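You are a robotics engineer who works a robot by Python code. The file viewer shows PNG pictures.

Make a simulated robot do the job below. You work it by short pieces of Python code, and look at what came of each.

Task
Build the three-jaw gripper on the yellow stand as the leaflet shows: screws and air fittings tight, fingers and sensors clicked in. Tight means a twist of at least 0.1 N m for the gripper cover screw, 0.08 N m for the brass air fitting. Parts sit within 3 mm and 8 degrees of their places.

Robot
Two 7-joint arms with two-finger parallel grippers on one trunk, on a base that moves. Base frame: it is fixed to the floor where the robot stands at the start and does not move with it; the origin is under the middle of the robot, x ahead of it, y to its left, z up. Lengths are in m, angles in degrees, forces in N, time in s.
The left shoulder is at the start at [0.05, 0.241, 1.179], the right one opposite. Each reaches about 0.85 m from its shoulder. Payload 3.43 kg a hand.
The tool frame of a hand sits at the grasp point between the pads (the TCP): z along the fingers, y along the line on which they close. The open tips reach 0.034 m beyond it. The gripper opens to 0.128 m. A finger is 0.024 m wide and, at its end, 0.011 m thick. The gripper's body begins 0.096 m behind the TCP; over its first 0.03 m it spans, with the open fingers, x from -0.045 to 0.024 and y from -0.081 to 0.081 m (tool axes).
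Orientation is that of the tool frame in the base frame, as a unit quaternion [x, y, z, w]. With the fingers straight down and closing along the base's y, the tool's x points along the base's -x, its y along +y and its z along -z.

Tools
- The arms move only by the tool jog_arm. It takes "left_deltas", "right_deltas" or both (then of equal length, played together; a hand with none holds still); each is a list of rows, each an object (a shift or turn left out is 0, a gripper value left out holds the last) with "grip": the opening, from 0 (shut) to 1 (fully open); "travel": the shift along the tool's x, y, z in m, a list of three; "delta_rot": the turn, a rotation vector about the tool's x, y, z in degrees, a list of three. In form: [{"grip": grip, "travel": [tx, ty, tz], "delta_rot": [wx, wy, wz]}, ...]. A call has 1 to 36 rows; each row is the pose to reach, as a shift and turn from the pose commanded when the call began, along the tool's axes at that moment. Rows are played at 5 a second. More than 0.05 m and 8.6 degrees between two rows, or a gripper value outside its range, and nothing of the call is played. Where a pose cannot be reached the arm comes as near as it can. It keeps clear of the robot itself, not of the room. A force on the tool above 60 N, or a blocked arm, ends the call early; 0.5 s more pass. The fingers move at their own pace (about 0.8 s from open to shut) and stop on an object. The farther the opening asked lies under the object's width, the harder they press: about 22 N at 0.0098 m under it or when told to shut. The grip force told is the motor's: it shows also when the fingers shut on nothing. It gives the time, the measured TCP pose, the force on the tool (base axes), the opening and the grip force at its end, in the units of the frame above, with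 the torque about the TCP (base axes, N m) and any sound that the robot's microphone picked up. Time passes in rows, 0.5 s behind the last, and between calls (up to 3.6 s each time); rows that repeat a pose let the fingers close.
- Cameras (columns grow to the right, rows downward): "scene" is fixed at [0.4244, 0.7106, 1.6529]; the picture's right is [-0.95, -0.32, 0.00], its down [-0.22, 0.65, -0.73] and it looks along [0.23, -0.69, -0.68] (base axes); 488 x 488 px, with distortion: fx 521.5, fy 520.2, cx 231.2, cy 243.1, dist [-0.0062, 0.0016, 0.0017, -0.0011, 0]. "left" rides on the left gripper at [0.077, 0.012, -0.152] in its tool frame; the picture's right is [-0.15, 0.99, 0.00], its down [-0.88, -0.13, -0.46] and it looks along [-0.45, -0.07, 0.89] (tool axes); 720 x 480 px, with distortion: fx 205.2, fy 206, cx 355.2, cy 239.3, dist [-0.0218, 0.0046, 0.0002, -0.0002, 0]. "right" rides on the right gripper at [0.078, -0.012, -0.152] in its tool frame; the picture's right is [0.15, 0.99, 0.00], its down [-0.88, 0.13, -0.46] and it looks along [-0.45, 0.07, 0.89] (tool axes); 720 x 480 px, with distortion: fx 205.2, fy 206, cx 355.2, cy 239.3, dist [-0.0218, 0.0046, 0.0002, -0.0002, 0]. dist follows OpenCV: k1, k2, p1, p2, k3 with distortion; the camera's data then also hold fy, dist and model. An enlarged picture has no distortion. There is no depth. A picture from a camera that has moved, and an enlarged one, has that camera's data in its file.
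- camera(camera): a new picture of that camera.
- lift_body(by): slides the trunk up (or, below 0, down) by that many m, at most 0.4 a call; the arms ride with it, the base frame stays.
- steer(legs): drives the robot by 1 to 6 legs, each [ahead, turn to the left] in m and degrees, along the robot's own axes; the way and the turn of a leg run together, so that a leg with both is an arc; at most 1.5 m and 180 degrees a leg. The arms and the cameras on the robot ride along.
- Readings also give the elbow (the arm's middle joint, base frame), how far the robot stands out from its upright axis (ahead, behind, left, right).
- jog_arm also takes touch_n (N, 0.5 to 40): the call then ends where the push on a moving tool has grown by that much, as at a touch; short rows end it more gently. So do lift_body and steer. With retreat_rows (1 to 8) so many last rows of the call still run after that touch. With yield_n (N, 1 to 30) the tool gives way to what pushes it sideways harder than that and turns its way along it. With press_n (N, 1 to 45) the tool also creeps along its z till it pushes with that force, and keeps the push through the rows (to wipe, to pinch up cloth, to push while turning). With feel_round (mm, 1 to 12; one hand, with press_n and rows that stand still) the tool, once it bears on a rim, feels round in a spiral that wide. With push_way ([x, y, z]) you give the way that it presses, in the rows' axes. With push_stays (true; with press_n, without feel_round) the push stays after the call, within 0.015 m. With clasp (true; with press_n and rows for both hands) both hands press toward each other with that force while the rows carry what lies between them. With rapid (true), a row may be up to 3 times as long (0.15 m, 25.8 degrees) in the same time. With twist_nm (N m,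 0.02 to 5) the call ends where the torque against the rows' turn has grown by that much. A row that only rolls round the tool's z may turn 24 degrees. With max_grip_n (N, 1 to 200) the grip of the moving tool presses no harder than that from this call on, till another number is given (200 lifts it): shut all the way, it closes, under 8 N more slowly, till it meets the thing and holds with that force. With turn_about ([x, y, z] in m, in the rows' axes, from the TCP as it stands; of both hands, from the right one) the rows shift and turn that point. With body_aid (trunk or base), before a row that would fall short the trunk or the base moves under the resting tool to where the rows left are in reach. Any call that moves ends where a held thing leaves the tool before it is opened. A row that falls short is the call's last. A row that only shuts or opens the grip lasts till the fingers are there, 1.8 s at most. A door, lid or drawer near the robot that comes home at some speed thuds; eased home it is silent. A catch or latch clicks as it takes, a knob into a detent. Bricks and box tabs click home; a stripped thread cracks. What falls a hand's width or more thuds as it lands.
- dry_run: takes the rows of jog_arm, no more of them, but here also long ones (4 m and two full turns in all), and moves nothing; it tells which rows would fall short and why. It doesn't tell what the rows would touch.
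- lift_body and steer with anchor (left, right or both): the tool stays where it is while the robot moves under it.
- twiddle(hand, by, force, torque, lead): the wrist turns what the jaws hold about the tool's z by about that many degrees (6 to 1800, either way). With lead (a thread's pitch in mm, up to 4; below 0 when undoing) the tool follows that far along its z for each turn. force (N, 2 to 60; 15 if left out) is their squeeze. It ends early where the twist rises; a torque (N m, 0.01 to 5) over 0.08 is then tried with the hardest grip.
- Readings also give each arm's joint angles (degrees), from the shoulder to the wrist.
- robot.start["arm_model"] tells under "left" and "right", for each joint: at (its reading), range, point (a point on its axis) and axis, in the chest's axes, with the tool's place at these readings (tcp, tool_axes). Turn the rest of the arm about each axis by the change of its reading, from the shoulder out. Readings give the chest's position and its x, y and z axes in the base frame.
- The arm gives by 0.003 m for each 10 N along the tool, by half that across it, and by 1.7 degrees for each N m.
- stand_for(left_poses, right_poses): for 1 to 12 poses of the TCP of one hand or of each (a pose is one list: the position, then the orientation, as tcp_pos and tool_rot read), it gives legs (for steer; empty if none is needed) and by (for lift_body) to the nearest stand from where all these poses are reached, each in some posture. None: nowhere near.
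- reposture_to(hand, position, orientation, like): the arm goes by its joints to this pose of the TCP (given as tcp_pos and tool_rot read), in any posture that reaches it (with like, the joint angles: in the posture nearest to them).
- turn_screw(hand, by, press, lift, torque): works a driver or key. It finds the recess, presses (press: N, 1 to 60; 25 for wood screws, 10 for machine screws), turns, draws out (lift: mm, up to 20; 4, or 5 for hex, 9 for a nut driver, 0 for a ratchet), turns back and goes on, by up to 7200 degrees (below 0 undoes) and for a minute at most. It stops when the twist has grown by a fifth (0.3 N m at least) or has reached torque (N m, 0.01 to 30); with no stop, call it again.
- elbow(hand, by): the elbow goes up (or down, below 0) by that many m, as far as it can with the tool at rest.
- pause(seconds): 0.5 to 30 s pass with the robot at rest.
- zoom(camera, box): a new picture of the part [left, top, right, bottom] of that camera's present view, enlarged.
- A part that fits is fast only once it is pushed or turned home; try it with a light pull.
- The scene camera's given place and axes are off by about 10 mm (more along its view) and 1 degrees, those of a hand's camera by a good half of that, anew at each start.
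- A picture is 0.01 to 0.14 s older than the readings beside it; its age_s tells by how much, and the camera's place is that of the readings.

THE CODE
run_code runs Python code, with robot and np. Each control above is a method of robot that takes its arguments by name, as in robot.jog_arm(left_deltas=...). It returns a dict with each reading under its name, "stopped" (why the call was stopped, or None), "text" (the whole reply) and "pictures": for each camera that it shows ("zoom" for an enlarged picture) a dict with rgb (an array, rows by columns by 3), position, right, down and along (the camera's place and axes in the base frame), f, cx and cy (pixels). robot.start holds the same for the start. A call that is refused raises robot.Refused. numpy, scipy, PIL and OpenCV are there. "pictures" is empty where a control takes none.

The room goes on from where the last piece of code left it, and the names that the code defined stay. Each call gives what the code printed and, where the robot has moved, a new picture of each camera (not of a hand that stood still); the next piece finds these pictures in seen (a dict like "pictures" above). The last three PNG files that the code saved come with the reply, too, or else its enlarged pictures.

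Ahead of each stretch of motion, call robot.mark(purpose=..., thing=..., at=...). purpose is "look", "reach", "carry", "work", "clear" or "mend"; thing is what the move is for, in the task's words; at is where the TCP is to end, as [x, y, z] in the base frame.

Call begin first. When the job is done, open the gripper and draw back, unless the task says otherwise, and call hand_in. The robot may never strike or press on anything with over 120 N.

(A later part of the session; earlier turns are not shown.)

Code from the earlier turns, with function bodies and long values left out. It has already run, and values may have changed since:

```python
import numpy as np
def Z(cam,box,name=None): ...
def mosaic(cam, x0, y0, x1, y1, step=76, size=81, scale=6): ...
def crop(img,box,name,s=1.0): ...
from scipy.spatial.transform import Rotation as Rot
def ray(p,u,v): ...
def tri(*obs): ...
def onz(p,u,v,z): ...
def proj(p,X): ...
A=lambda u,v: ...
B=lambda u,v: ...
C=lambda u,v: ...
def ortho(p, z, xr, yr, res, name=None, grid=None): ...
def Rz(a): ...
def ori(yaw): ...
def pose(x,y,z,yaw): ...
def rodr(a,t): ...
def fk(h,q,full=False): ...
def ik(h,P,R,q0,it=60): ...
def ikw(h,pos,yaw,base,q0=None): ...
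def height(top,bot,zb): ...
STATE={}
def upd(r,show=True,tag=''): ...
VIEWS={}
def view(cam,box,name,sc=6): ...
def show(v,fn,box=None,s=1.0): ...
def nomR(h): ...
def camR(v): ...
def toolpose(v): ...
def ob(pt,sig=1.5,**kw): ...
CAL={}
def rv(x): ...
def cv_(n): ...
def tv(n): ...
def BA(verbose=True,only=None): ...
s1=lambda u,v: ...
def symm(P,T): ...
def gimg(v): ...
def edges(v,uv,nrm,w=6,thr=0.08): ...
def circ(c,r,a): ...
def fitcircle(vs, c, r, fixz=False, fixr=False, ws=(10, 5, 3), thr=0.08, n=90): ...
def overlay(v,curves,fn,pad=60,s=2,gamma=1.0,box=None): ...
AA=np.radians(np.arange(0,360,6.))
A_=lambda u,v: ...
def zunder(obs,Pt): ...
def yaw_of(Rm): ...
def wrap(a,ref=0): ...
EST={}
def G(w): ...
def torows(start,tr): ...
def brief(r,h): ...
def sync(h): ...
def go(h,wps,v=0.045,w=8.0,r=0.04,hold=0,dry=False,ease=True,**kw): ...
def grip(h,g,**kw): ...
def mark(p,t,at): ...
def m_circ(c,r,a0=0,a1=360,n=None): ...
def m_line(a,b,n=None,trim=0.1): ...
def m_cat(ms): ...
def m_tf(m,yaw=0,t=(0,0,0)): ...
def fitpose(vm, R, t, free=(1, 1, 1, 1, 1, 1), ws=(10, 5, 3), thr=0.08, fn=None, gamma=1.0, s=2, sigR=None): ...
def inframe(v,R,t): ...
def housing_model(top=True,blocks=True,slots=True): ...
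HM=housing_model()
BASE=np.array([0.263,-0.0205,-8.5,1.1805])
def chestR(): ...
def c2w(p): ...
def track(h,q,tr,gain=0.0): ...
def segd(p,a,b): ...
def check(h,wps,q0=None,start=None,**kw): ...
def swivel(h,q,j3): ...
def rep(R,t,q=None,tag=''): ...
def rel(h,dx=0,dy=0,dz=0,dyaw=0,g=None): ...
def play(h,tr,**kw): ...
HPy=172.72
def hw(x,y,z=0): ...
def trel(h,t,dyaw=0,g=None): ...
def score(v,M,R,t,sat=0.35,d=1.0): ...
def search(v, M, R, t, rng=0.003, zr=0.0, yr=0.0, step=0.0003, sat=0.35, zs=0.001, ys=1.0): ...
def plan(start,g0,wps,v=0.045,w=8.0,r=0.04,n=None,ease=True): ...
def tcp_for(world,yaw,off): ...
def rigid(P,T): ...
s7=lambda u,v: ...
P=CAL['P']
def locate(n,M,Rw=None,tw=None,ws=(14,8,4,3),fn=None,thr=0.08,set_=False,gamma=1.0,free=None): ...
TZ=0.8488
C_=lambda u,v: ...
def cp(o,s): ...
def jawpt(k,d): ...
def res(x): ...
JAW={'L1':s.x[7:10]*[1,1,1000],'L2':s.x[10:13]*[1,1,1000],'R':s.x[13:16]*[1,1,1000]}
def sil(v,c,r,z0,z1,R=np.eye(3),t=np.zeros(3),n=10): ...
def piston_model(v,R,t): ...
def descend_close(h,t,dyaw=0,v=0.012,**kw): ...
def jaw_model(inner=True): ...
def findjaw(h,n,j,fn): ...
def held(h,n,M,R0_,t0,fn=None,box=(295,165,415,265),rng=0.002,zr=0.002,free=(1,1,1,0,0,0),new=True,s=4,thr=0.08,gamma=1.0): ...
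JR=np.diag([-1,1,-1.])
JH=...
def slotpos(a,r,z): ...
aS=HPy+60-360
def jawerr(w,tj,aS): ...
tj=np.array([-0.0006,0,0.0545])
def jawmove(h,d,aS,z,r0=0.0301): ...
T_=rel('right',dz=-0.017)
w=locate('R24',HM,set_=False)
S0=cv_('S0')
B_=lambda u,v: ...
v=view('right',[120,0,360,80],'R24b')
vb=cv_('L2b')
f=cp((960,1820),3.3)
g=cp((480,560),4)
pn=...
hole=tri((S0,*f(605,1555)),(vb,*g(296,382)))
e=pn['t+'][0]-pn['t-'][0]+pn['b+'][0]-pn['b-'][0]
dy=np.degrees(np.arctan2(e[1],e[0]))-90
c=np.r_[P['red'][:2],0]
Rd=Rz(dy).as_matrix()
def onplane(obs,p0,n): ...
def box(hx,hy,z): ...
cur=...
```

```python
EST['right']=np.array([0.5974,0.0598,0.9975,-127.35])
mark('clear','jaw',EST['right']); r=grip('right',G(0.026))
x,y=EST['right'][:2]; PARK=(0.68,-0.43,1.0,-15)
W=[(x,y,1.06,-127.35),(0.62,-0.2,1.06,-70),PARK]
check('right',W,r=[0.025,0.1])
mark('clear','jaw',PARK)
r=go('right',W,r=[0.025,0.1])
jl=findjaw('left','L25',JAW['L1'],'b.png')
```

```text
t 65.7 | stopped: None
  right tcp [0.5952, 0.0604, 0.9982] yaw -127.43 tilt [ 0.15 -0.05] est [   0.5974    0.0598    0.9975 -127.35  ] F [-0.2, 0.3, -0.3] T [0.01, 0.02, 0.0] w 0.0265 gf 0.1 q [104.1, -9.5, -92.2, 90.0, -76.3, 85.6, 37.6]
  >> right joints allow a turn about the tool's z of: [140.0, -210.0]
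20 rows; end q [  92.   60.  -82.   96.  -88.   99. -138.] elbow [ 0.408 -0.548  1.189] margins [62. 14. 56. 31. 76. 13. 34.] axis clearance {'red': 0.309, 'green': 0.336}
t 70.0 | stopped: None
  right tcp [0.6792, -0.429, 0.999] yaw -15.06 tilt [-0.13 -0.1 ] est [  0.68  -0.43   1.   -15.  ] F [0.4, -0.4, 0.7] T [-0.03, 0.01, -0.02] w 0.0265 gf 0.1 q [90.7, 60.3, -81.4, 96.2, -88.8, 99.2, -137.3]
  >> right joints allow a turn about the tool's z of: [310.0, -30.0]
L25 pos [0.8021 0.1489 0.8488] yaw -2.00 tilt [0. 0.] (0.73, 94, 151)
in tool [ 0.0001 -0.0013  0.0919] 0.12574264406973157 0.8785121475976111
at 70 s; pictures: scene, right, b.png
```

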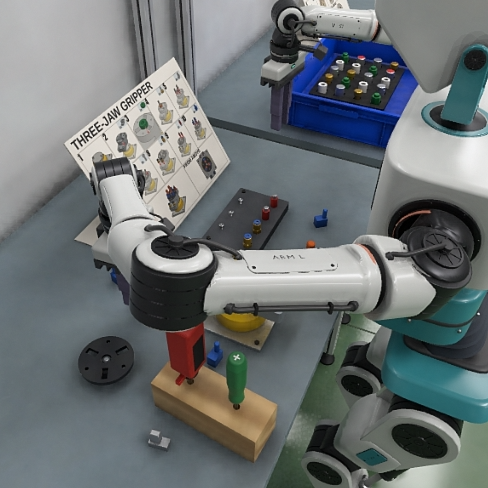

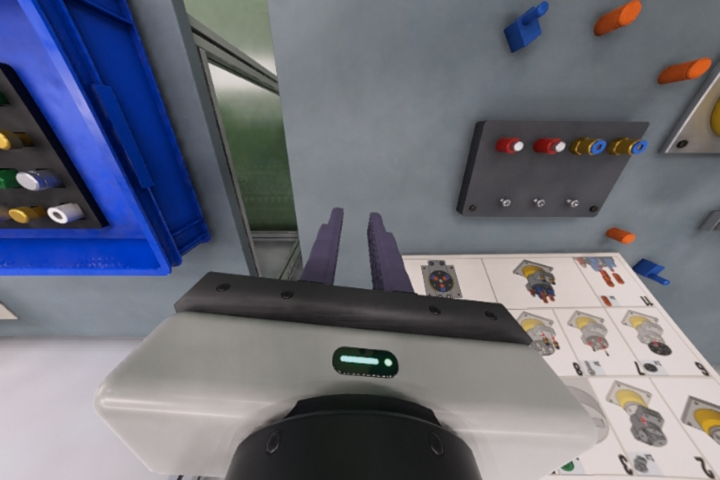

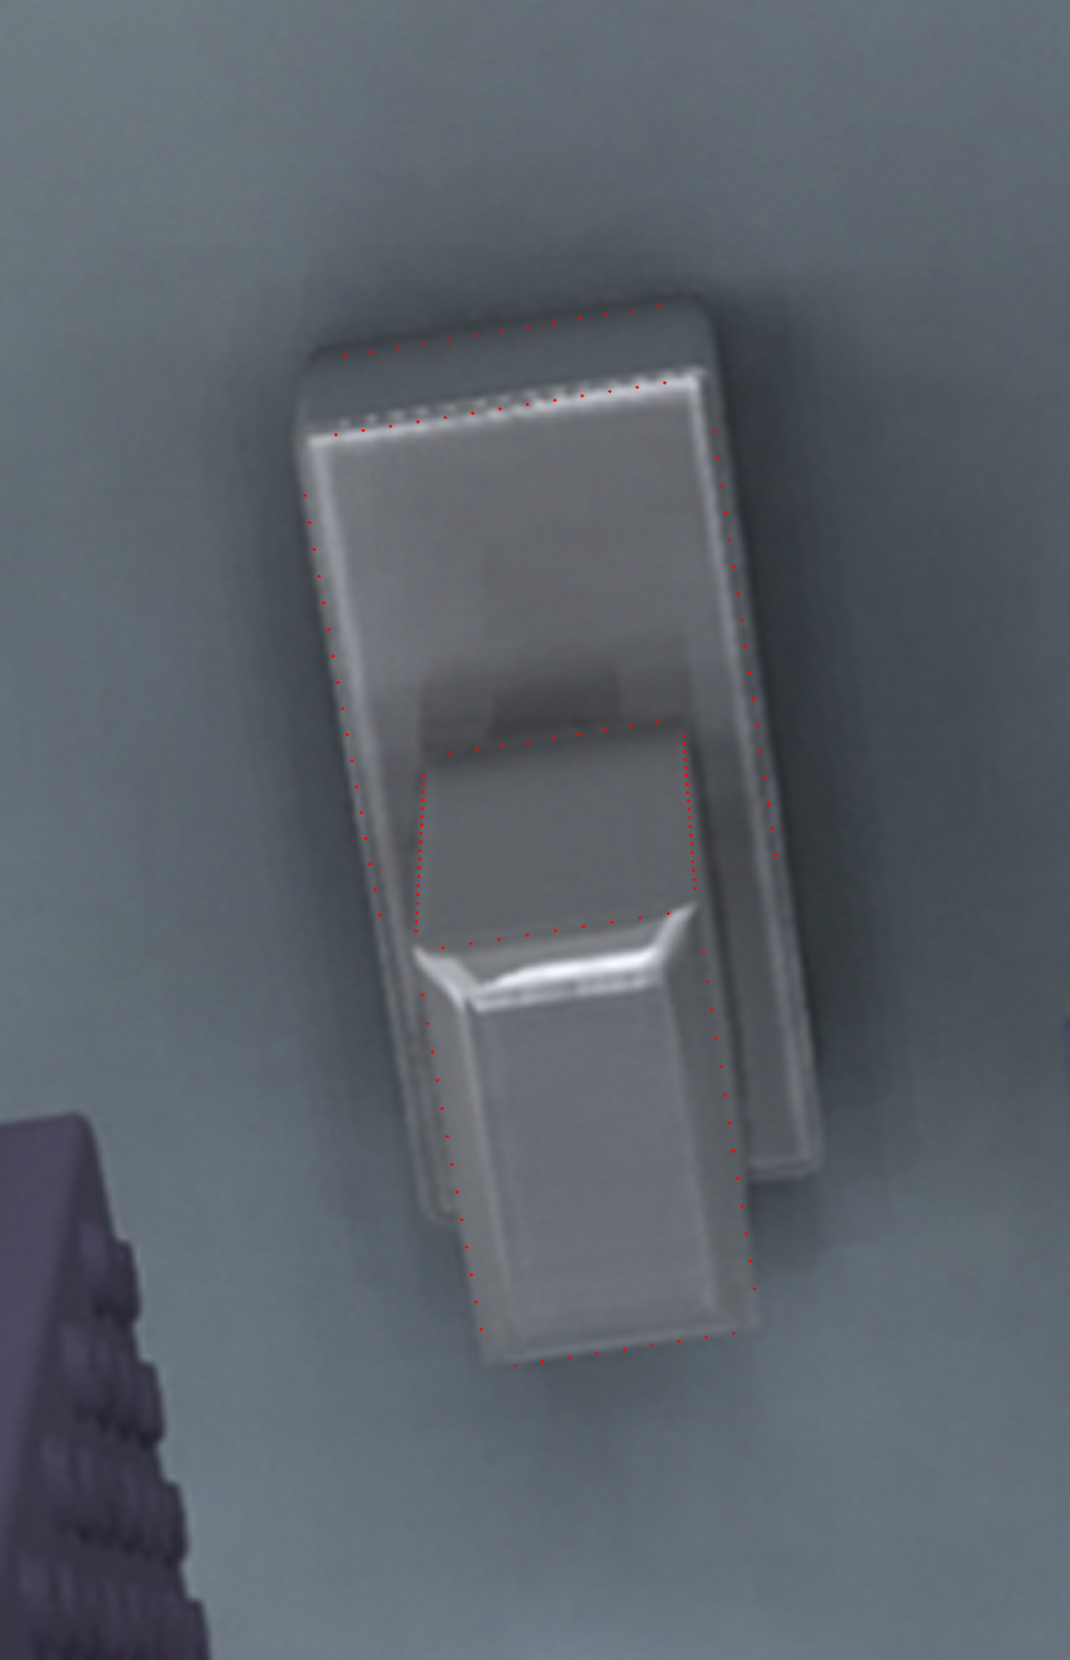

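```python
view('left',[410,120,540,245],'L25c')
w=cv_('L25'); EST['left']=np.r_[w['pt']-[0.0005,0.0003,0.0008],-2.28]
t_=(0.0003,-0.0013,0.0911-0.0545)
mark('reach','jaw',trel('left',t_))
r=descend_close('left',t_)
zz=(r['left_tcp_pos'][2]+EST['left'][2])/2-TZ
Rj,tj=held('left','L26',JH,JR,[0,0,zz],'b.png',zr=0,free=(1,1,0,0,0,0))
if 0.007<r['left_gripper_width']<0.012 and abs(tj[0])<0.003:
    tj[1]=0; aS=HPy-180
    T_=tcp_for(slotpos(aS,0.0335,0.005),aS,tj); x,y=EST['left'][:2]
    W=[(x,y,0.98,-2.3),(0.73,0.11,1.05,-5),(T_[0],T_[1],1.05,aS),T_]
    check('left',W,r=[0.03,0.05,0.02])
    mark('carry','jaw',T_)
    r=go('left',W,r=[0.03,0.05,0.02])
    v=view('left',[280,110,450,290],'L27')
    w=locate('L27',HM,set_=True,fn='a.png'); d=jawerr(w,tj,aS)
```

```text
t 71.8 | stopped: None
  left tcp [0.8029, 0.1481, 0.9011] yaw -2.29 tilt [0. 0.] est [ 0.8011  0.1486  0.9033 -2.28  ] F [-0.2, -0.8, -0.7] T [-0.01, -0.02, -0.05] w 0.0092 gf 22.0 q [102.1, 41.7, -115.8, 89.8, -80.5, 72.5, -129.1]
  >> left joints allow a turn about the tool's z of: [40.0, -310.0]
held [ 0.0003 -0.0004  0.0534] [0. 0. 0.] (0.39, 47, 71) 0.86
11 rows; end q [ 119.   42. -108.  121.  -71.   81. -105.] elbow [0.589 0.372 1.292] margins [48. 65. 32. 23. 85. 28. 42.] axis clearance {'red': 0.155, 'green': 0.186}
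t 74.4 | stopped: None
  left tcp [0.6473, 0.0798, 1.0162] yaw -7.22 tilt [-0.01 -0.23] est [ 0.6489  0.0798  1.0169 -7.28  ] F [-0.1, -0.9, -0.6] T [0.01, 0.02, 0.03] w 0.0092 gf 21.9 q [119.6, 42.4, -108.8, 121.0, -70.4, 80.7, -105.4]
  >> left joints allow a turn about the tool's z of: [70.0, -290.0]
located left [ 0.6483  0.0794  1.0159 -7.2241] tilt [-0.51  0.03] vs est [-0.63 -0.42 -1.04  0.06] vs reading [ 1.06 -0.55 -0.98] (0.4, 251, 361)
post radial, tangential, height [32.4551 -0.5302  3.9638] yaw err 0.055846973525149224
at 74 s; pictures: scene, left, b.png, a.png
```

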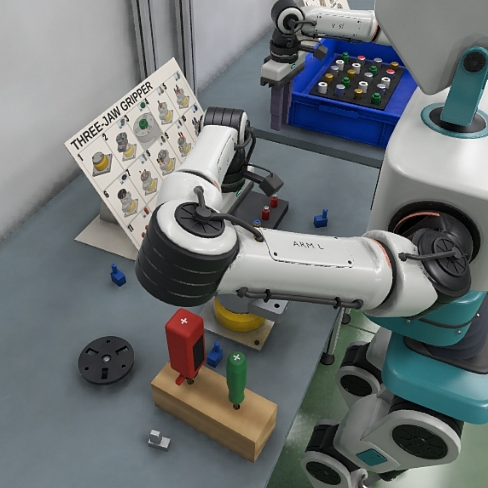

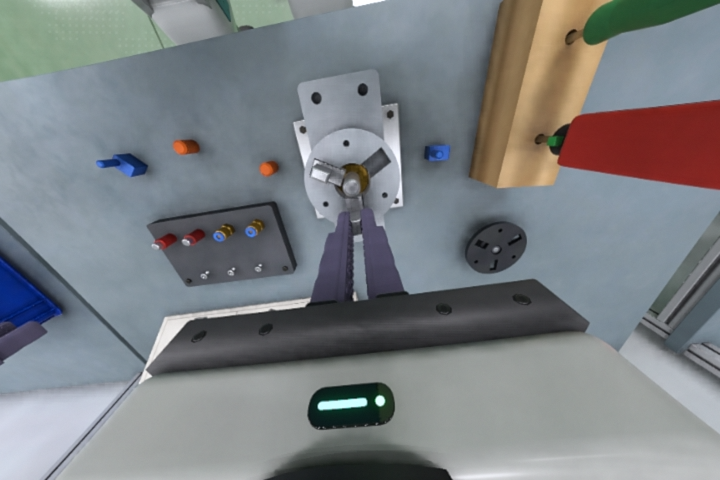

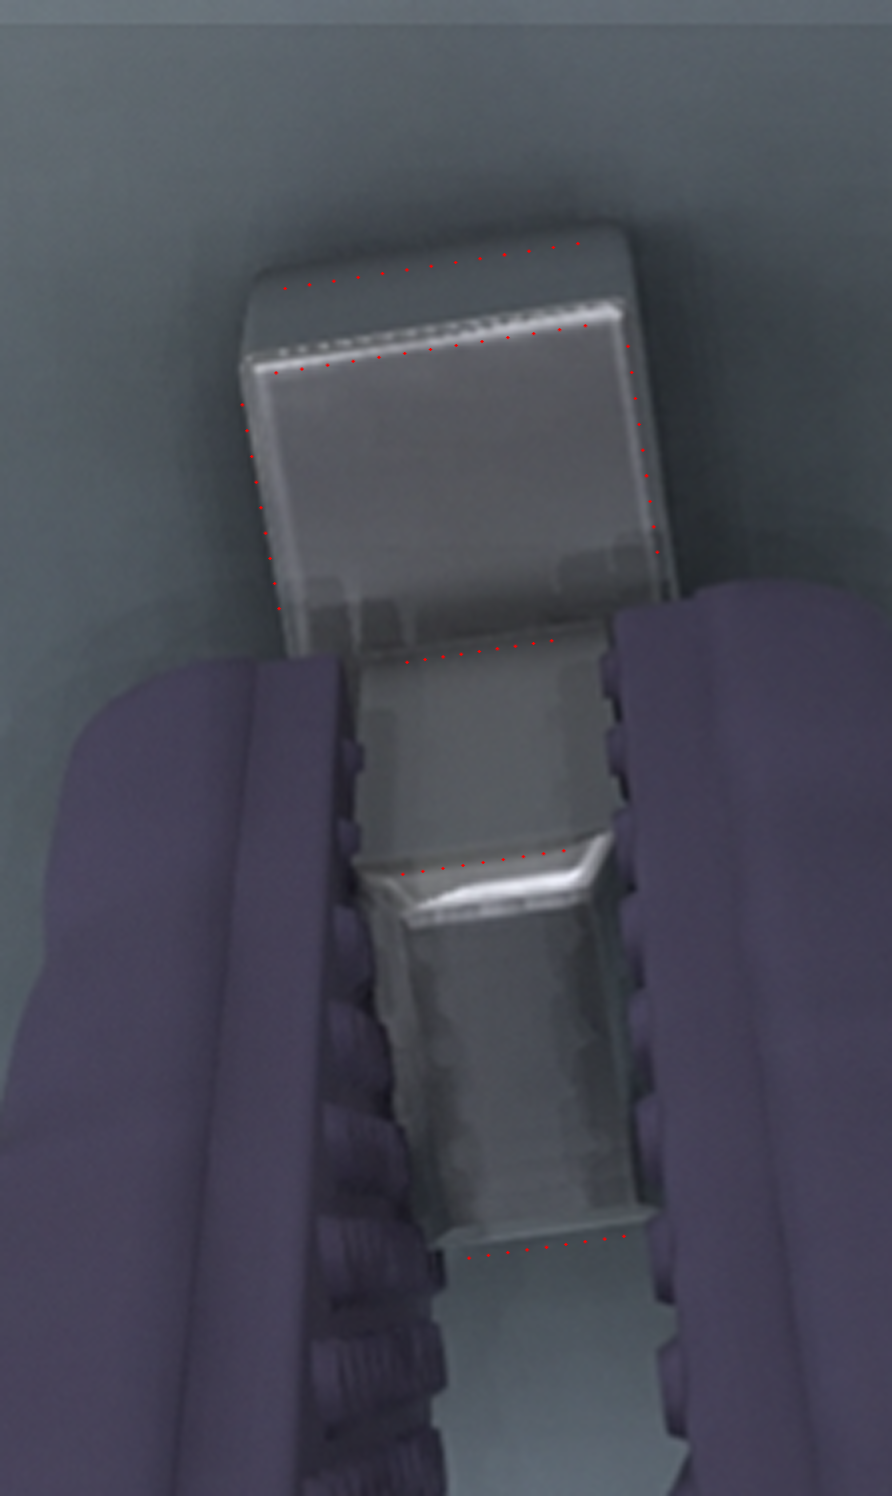

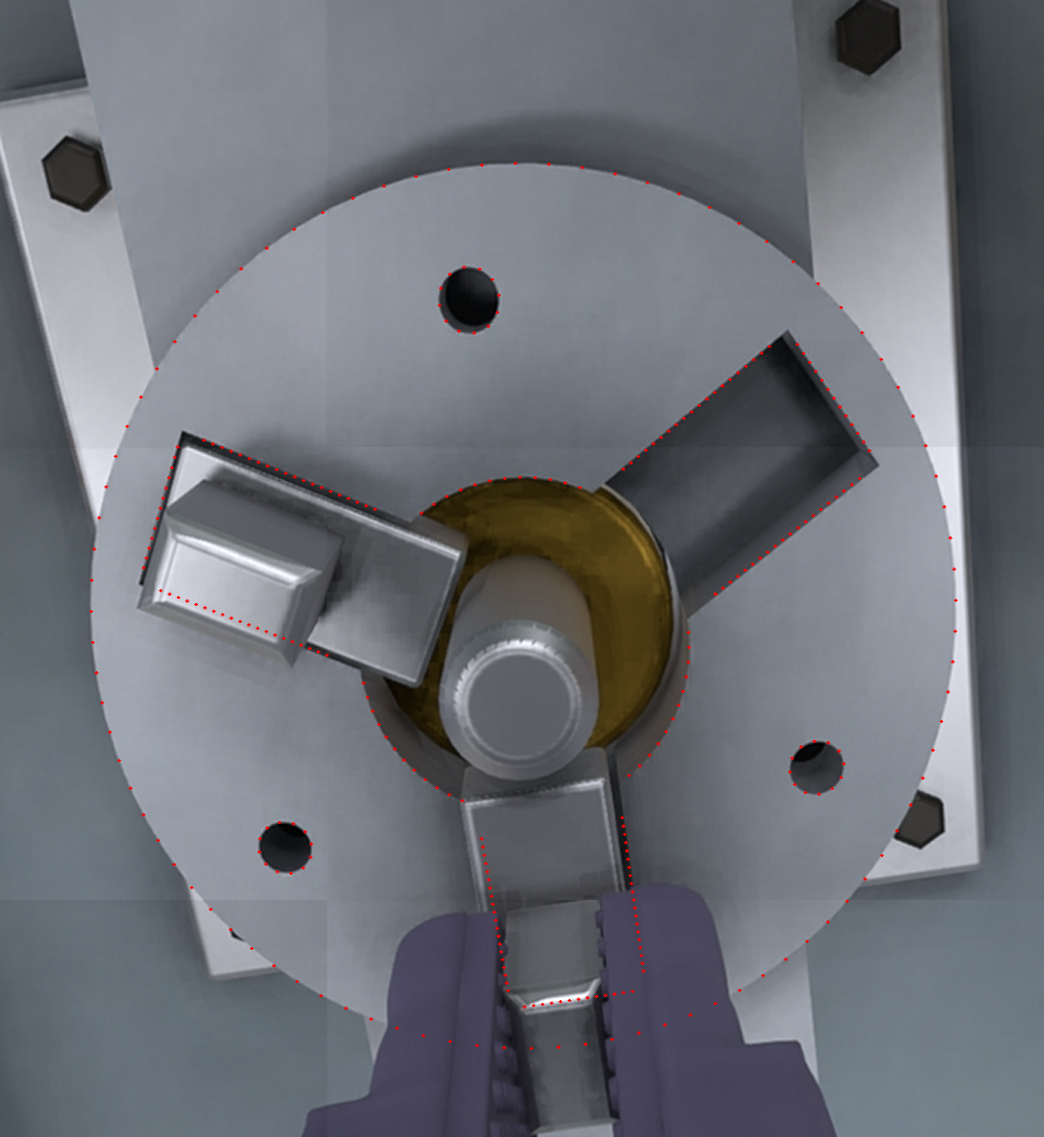

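```python
HB=[285,60,430,250]
HM2=m_cat([m_circ((0,0,0),0.048)]+[m_circ((0.036*np.cos(a),0.036*np.sin(a),0),0.0031,n=24) for a in np.radians([0,120,240])]+[m_circ((0.078,s*0.022,-0.022),0.00492,n=24) for s in(1,-1)]+[m_circ((-0.066,s*0.017,-0.022),0.0062,n=24) for s in(1,-1)])
tj=np.array([0.0008,-0.0001,0.0534])
view('left',HB,'L27'); w=locate('L27',HM2,set_=True); d=jawerr(w,tj,aS)
T_=jawmove('left',d,aS,0.0012,0.0302); mark('carry','jaw',T_)
r=go('left',[T_],v=0.003)
view('left',HB,'L28'); w=locate('L28',HM2,set_=True); d=jawerr(w,tj,aS)
show(VIEWS['L28'],'a.png',[270,650,600,1100],3)
```

```text
located left [ 0.6477  0.0796  1.016  -7.2238] tilt [ 0.07 -0.2 ] vs est [-0.64  0.25  0.15  0.  ] vs reading [ 0.42 -0.3  -0.84] (0.24, 195, 258)
post radial, tangential, height [31.8655 -0.6066  4.122 ] yaw err 0.05618311608793647
t 75.2 | stopped: None
  left tcp [0.6453, 0.0804, 1.0137] yaw -7.22 tilt [-0.01 -0.23] est [ 0.6461  0.0805  1.0131 -7.28  ] F [-0.3, -0.1, -1.3] T [-0.02, 0.03, 0.0] w 0.0092 gf 22.5 q [119.3, 42.5, -109.0, 121.5, -70.9, 80.4, -105.0]
  >> left joints allow a turn about the tool's z of: [70.0, -290.0]
located left [ 0.6462  0.0805  1.0126 -7.2615] tilt [ 0.09 -0.27] vs est [ 0.06  0.07 -0.5   0.02] vs reading [ 0.41  0.71 -1.61] (0.18, 199, 258)
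post radial, tangential, height [30.2754  0.0069  0.7007] yaw err 0.018457357042393596
at 75 s; pictures: scene, left, a.png
```

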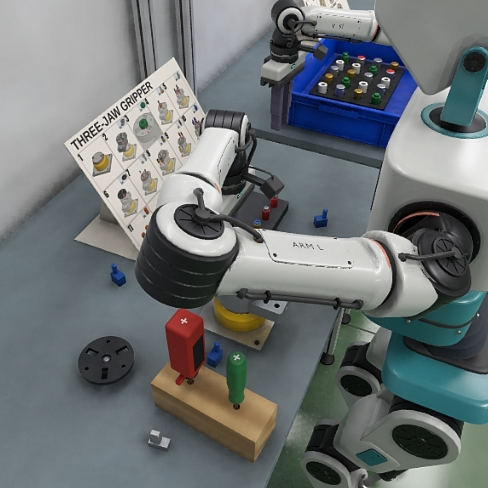

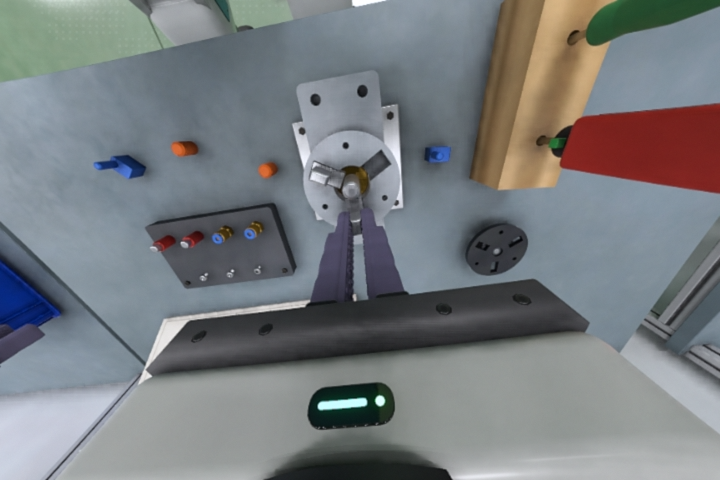

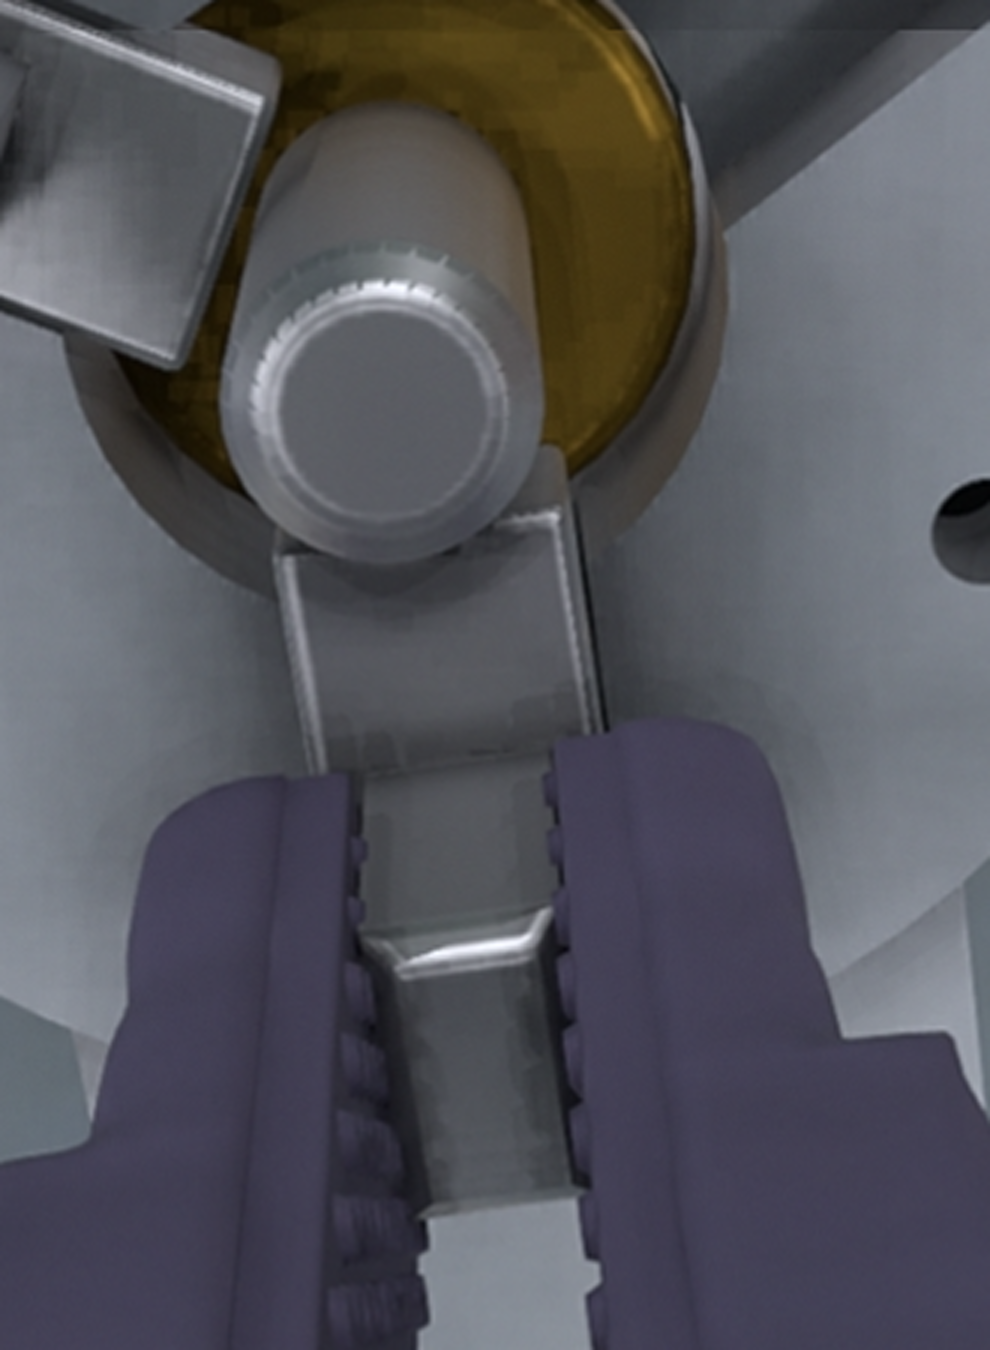

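```python
T_=rel('left',dy=0.0003,dz=-0.017); mark('carry','jaw',rel('left',dz=-0.0145))
r=go('left',[T_],v=0.003,touch_n=5)
view('left',HB,'L29'); w=locate('L29',HM2); d=jawerr(w,tj,aS)
show(VIEWS['L29'],'a.png',[100,400,800,1100],1.5)
def orip(yaw,p): return ori(yaw)*Rot.from_euler('y',p,degrees=True)
def ikp(h,pos,yaw,p,q0):
    Pc=chestR().T@(np.array(pos)-np.array([BASE[0],BASE[1],BASE[3]])); q,ep,er,mg=ik(h,Pc,chestR().T@orip(yaw,p).as_matrix(),q0)
    _,_,pts,_=fk(h,q,True); print(np.round(pos,3),yaw,p,q.round(0),round(ep*1000,1),round(mg),'elbow',c2w(pts[3]).round(3),'wrist',c2w(pts[5]).round(3))
for p in (0,15,20):
    ikp('left',np.array([0.6628,0.3783,0.871])-orip(2.3,p).apply([0,0,0.0345]),2.3,p,r['left_joint angles'])
    for z in (0.008,0.06): ikp('left',slotpos(112.7,0.031,z)-orip(112.7,p).apply([0,0,0.0345]),112.7,p,r['left_joint angles'])
```

```text
t 77.2 | stopped: stopped in row 7 (left hand): the force on the tool changed by as much as was asked; the commanded pose now lies on the row's line, as far along as the tool got
  left tcp [0.6474, 0.081, 0.9978] yaw -7.34 tilt [-0.14 -0.34] est [ 0.6462  0.0808  0.9978 -7.2615] F [-2.6, -0.4, 0.9] T [0.01, 0.09, 0.01] w 0.0092 gf 22.3 q [117.4, 42.5, -109.9, 121.8, -73.1, 79.0, -104.7]
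  >> left joints allow a turn about the tool's z of: [70.0, -290.0]
  >> stopped in row 7 (left hand): the force on the tool changed by as much as was asked; the commanded pose now lies on the row's line, as far along as the tool got
located left [ 0.6472  0.0805  0.9974 -7.2654] tilt [-0.07 -0.28] vs est [ 1.02 -0.26 -0.38 -0.  ] vs reading [-0.33  0.35 -0.2 ] (0.22, 198, 258)
post radial, tangential, height [ 31.1378   0.1187 -14.4681] yaw err 0.014597166807703843
[0.663 0.378 0.906] 2.3 0 [  88.   93.  -95.  116.  -93.   83. -146.] 0.0 26 elbow [0.399 0.517 1.179] wrist [0.663 0.378 1.141]
[0.603 0.113 1.001] 112.7 0 [ 114.   52. -103.  133.  -75.   84.   20.] 0.0 11 elbow [0.572 0.411 1.261] wrist [0.604 0.113 1.237]
[0.603 0.113 1.053] 112.7 0 [ 123.   51. -102.  130.  -65.   88.   18.] 0.0 14 elbow [0.559 0.41  1.291] wrist [0.603 0.113 1.289]
[0.672 0.379 0.904] 2.3 15 [  90.   81.  -99.  100.  -84.   94. -150.] 0.0 21 elbow [0.46  0.5   1.178] wrist [0.733 0.381 1.132]
[0.6   0.121 1.   ] 112.7 15 [108.  69. -97. 142. -82.  76.  15.] 0.0 2 elbow [0.513 0.471 1.219] wrist [0.577 0.177 1.228]
[0.6   0.121 1.052] 112.7 15 [118.  67. -95. 139. -71.  81.  13.] 0.0 5 elbow [0.51  0.468 1.243] wrist [0.577 0.177 1.28 ]
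[0.675 0.379 0.903] 2.3 20 [  91.   77. -101.   94.  -81.   98. -152.] 0.0 17 elbow [0.48  0.492 1.178] wrist [0.755 0.382 1.125]
[0.599 0.124 0.999] 112.7 20 [106.  75. -96. 144. -84.  73.  11.] 3.9 0 elbow [0.487 0.487 1.206] wrist [0.571 0.199 1.221]
[0.599 0.124 1.051] 112.7 20 [116.  73. -93. 142. -72.  78.  11.] 0.0 2 elbow [0.488 0.484 1.227] wrist [0.568 0.198 1.273]
at 77 s; pictures: scene, left, a.png
```

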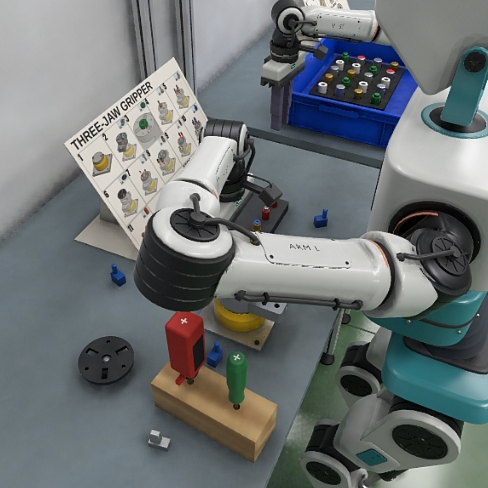

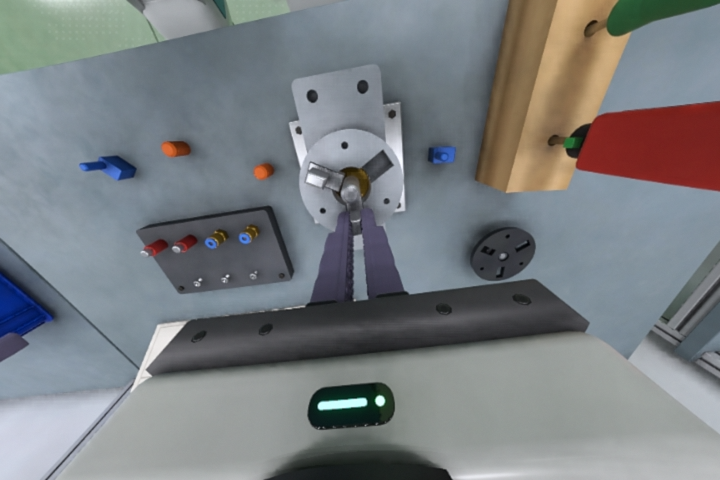

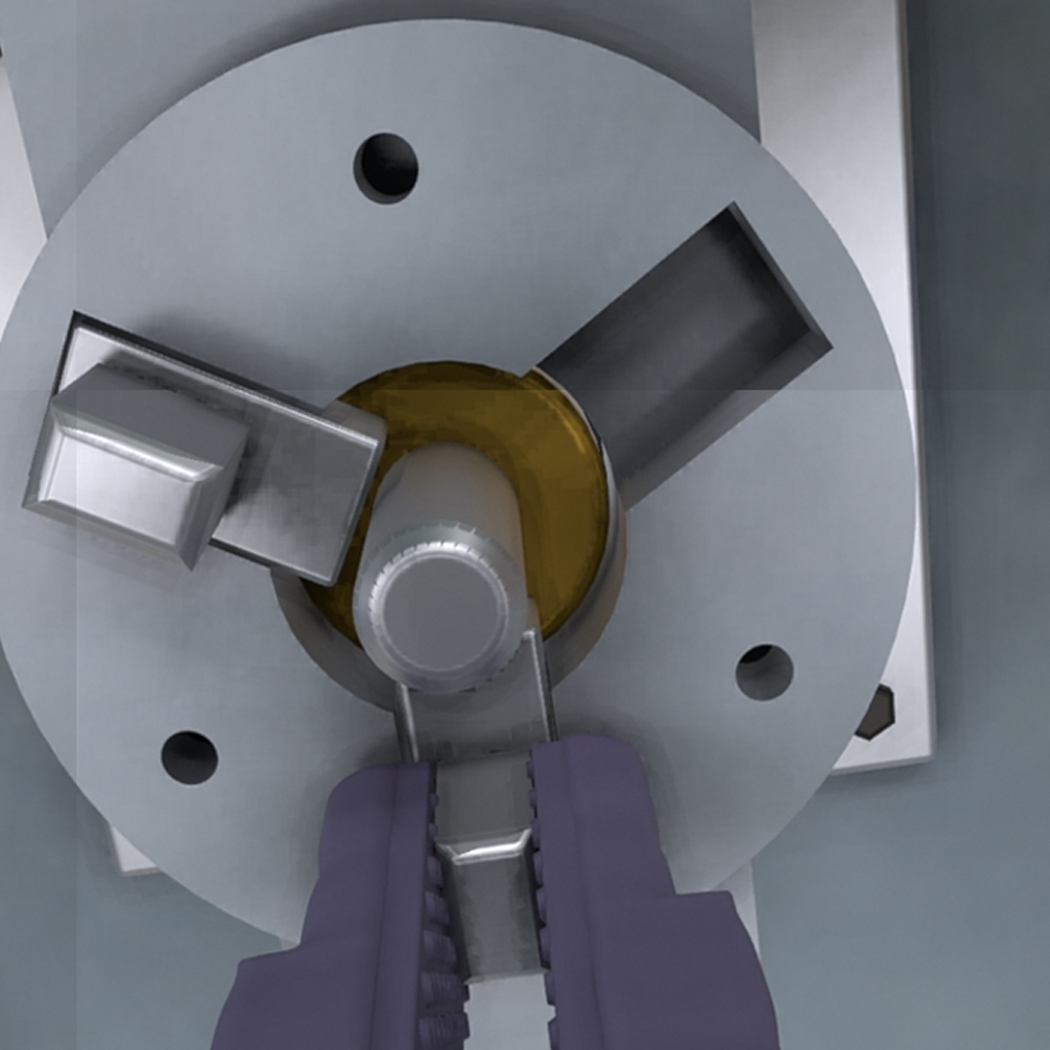

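```python
def boxedges(lo,hi):
    import itertools
    c=[np.array(p) for p in itertools.product(*zip(lo,hi))]
    return [[c[i],c[j]] for i in range(8) for j in range(i+1,8) if (c[i]!=c[j]).sum()==1]
HAND=lambda s:[((-0.045,-0.066,-0.126),(0.024,0.066,-0.096)),((-0.045,-0.066,-0.158),(0.028,0.066,-0.118)),((-0.04,-0.04,-0.26),(0.04,0.04,-0.158)),((0.052,s*0.012-0.02,-0.195),(0.11,s*0.012+0.02,-0.14))]
view('scene',[215,20,330,135],'S29'); vR=view('right',[340,200,380,240],'R29'); vR=cv_('R29')
cur=[[vR['pt']+vR['Rt']@p for p in e] for lo,hi in HAND(-1) for e in boxedges(lo,hi)]
overlay(cv_('S29'),cur,'a.png',s=2.5,box=[0,0,690,690])
_,_,Rt,pt=CAL['cams']['R1']
cur=[[pt+Rt@p for p in e] for lo,hi in HAND(-1) for e in boxedges(lo,hi)]
overlay(cv_('S1'),cur,'b.png',s=2,box=[100,0,840,600]);
```

```text
at 77 s; pictures: a.png, b.png
```

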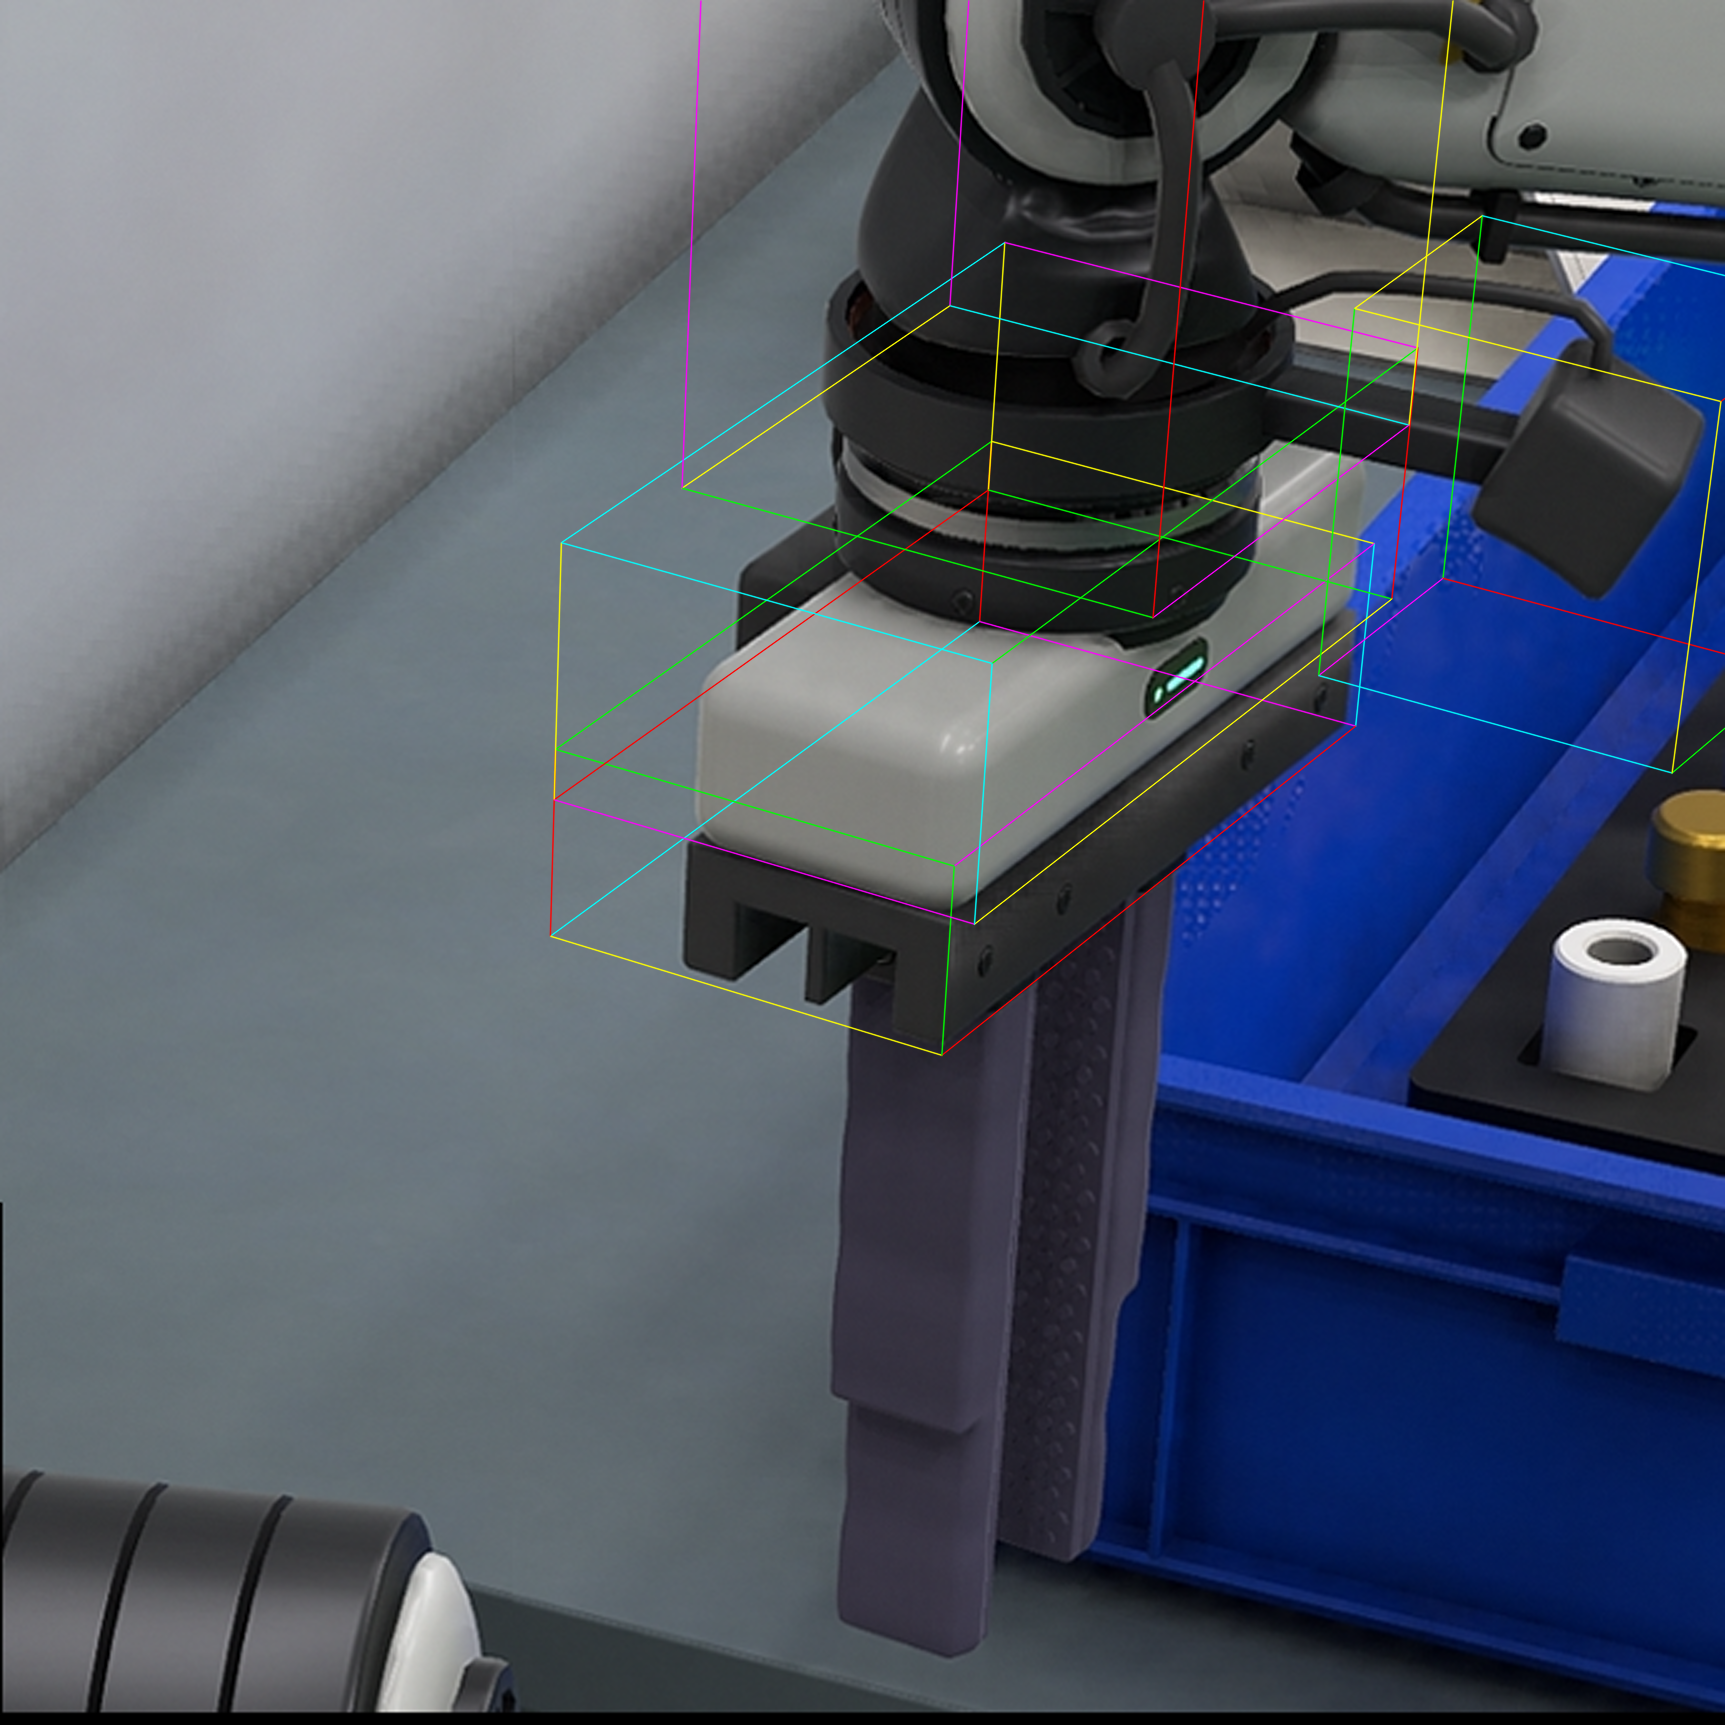

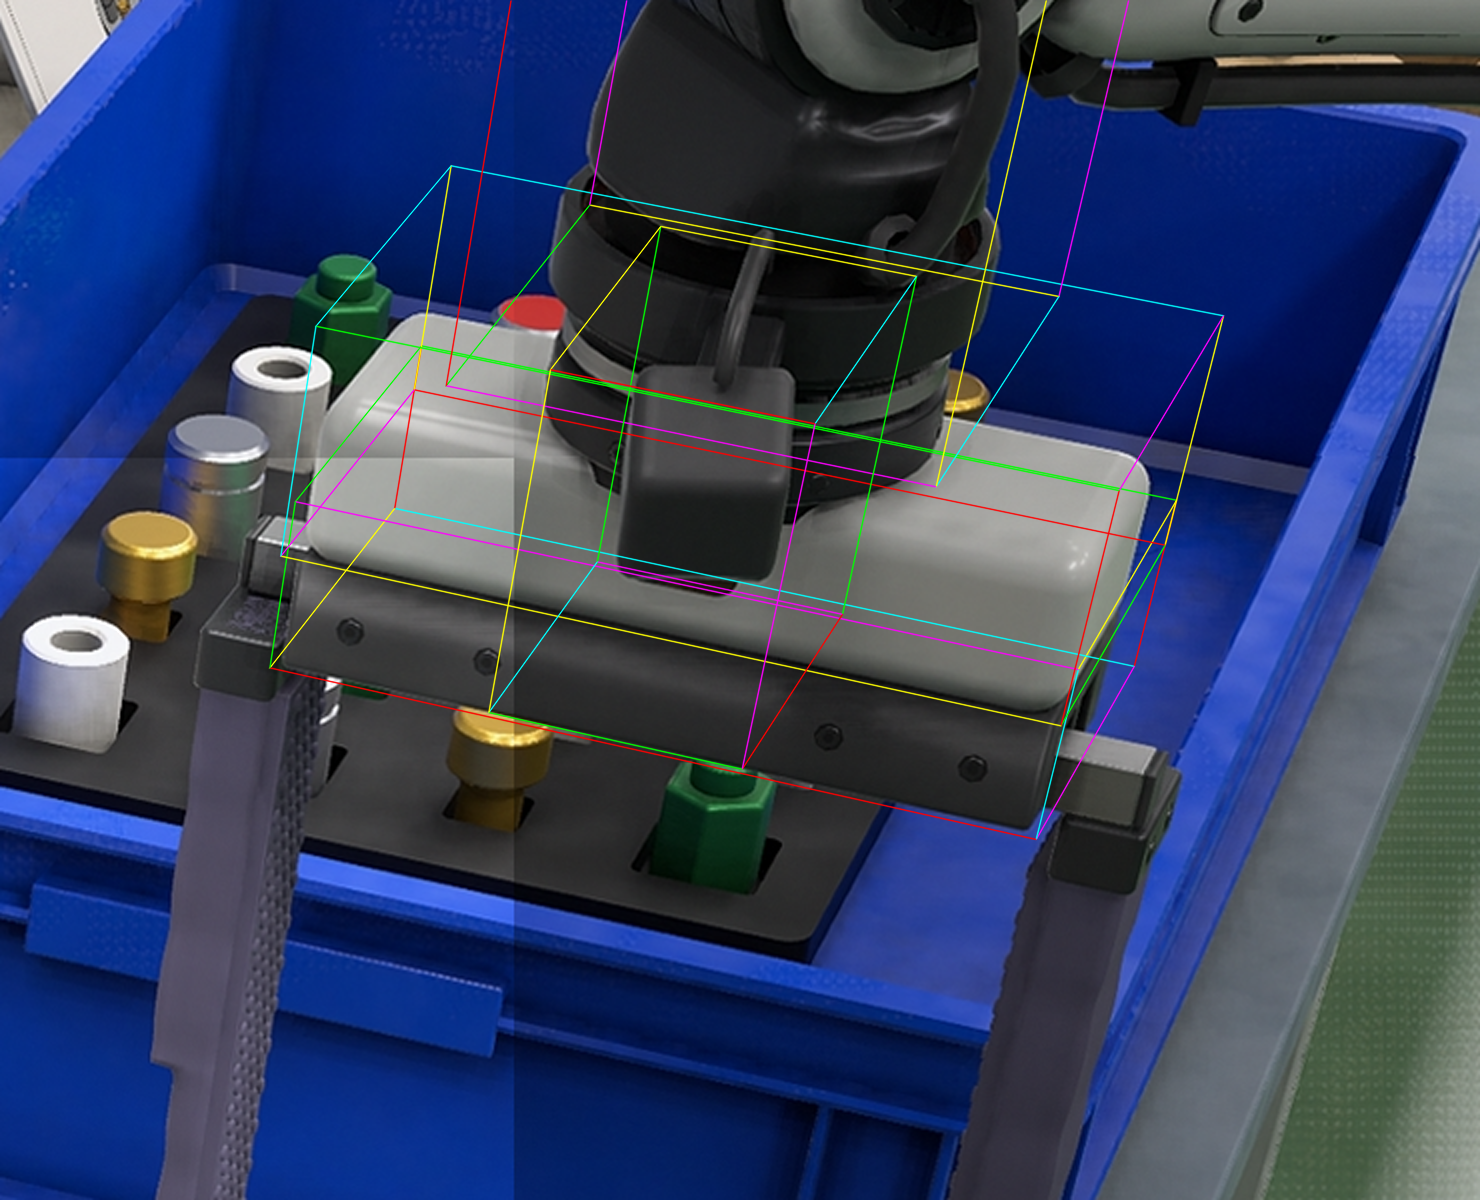

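```python
HAND=lambda s,wd:[((-0.024,-0.066,-0.143),(0.025,0.066,-0.096)),((-0.046,-0.03,-0.15),(0.0,0.03,-0.1)),((-0.036,-0.036,-0.27),(0.036,0.036,-0.143)),((0.03,s*0.012-0.014,-0.195),(0.107,s*0.012+0.014,-0.145)),((-0.012,-wd/2-0.017,-0.096),(0.012,wd/2+0.017,0.005)),((-0.012,-wd/2-0.012,0.005),(0.012,wd/2+0.012,0.0345))]
def surf(lo,hi,st=0.004):
    g=np.stack(np.meshgrid(*[np.linspace(a,b,max(2,int((b-a)/st)+1)) for a,b in zip(lo,hi)],indexing='ij'),-1).reshape(-1,3)
    return g[((g==np.array(lo))|(g==np.array(hi))).any(1)]
ROOM={'red':((0.6349,0.2977),-12.7,(0.021,0.021),(0.97,1.076)),'bar':((0.6357,0.3012),-12.7,(0.004,0.027),(0.95,0.963)),'green':((0.5535,0.3118),0,(0.017,0.017),(0.92,1.046)),'block':((0.5932,0.3056),-12.7,(0.095,0.035),(0.84,0.919))}
def clear(h,pos,Rm,wd=0.03,room=None):
    X=np.vstack([surf(lo,hi) for lo,hi in HAND(1 if h=='left' else -1,wd)])@Rm.T+pos; out={}
    for k,(c,a,hs,zr) in (room or ROOM).items():
        L=Rz(-a).apply(X-np.r_[c,(zr[0]+zr[1])/2]); dd=np.abs(L)-np.r_[hs,(zr[1]-zr[0])/2]
        out[k]=round(float((np.linalg.norm(np.maximum(dd,0),axis=1)+np.minimum(dd.max(1),0)).min())*1000)
    return out
for p,dy in ((0,0),(0,25),(8,15),(10,10),(12,8),(12,12),(15,0),(15,8)):
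    Rm=orip(2.3+dy,p).as_matrix(); pos=np.array([0.6648,0.3783,0.871])-Rm@[0,0,0.0345]
    print(p,dy,clear('left',pos,Rm),clear('left',pos+[0,0,0.04],Rm))
for p in (8,10,12): ikp('left',slotpos(112.7,0.032,0.008)-orip(112.7,p).apply([0,0,0.0345]),112.7,p,STATE['left_joint angles'])
```

```text
0 0 {'red': -6, 'bar': 21, 'green': 43, 'block': 18} {'red': -6, 'bar': 21, 'green': 62, 'block': 22}
0 25 {'red': 9, 'bar': 29, 'green': 5, 'block': 19} {'red': 9, 'bar': 29, 'green': 45, 'block': 23}
8 15 {'red': 17, 'bar': 34, 'green': 34, 'block': 20} {'red': 17, 'bar': 29, 'green': 65, 'block': 22}
10 10 {'red': 17, 'bar': 34, 'green': 44, 'block': 20} {'red': 17, 'bar': 28, 'green': 72, 'block': 22}
12 8 {'red': 19, 'bar': 36, 'green': 51, 'block': 20} {'red': 19, 'bar': 28, 'green': 78, 'block': 22}
12 12 {'red': 23, 'bar': 38, 'green': 48, 'block': 21} {'red': 23, 'bar': 30, 'green': 76, 'block': 22}
15 0 {'red': 17, 'bar': 35, 'green': 64, 'block': 20} {'red': 17, 'bar': 27, 'green': 87, 'block': 23}
15 8 {'red': 26, 'bar': 39, 'green': 60, 'block': 21} {'red': 26, 'bar': 30, 'green': 85, 'block': 22}
[0.601 0.118 1.001] 112.7 8 [ 111.   61. -100.  138.  -79.   81.   18.] 0.0 6 elbow [0.543 0.446 1.238] wrist [0.589 0.148 1.234]
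[0.601 0.119 1.   ] 112.7 10 [110.  63. -99. 140. -80.  80.  17.] 0.0 4 elbow [0.535 0.453 1.232] wrist [0.585 0.157 1.233]
[0.6  0.12 1.  ] 112.7 12 [110.  66. -98. 141. -81.  78.  16.] 0.0 3 elbow [0.526 0.461 1.227] wrist [0.581 0.166 1.231]
at 77 s; pictures: none, as the robot has not moved
```

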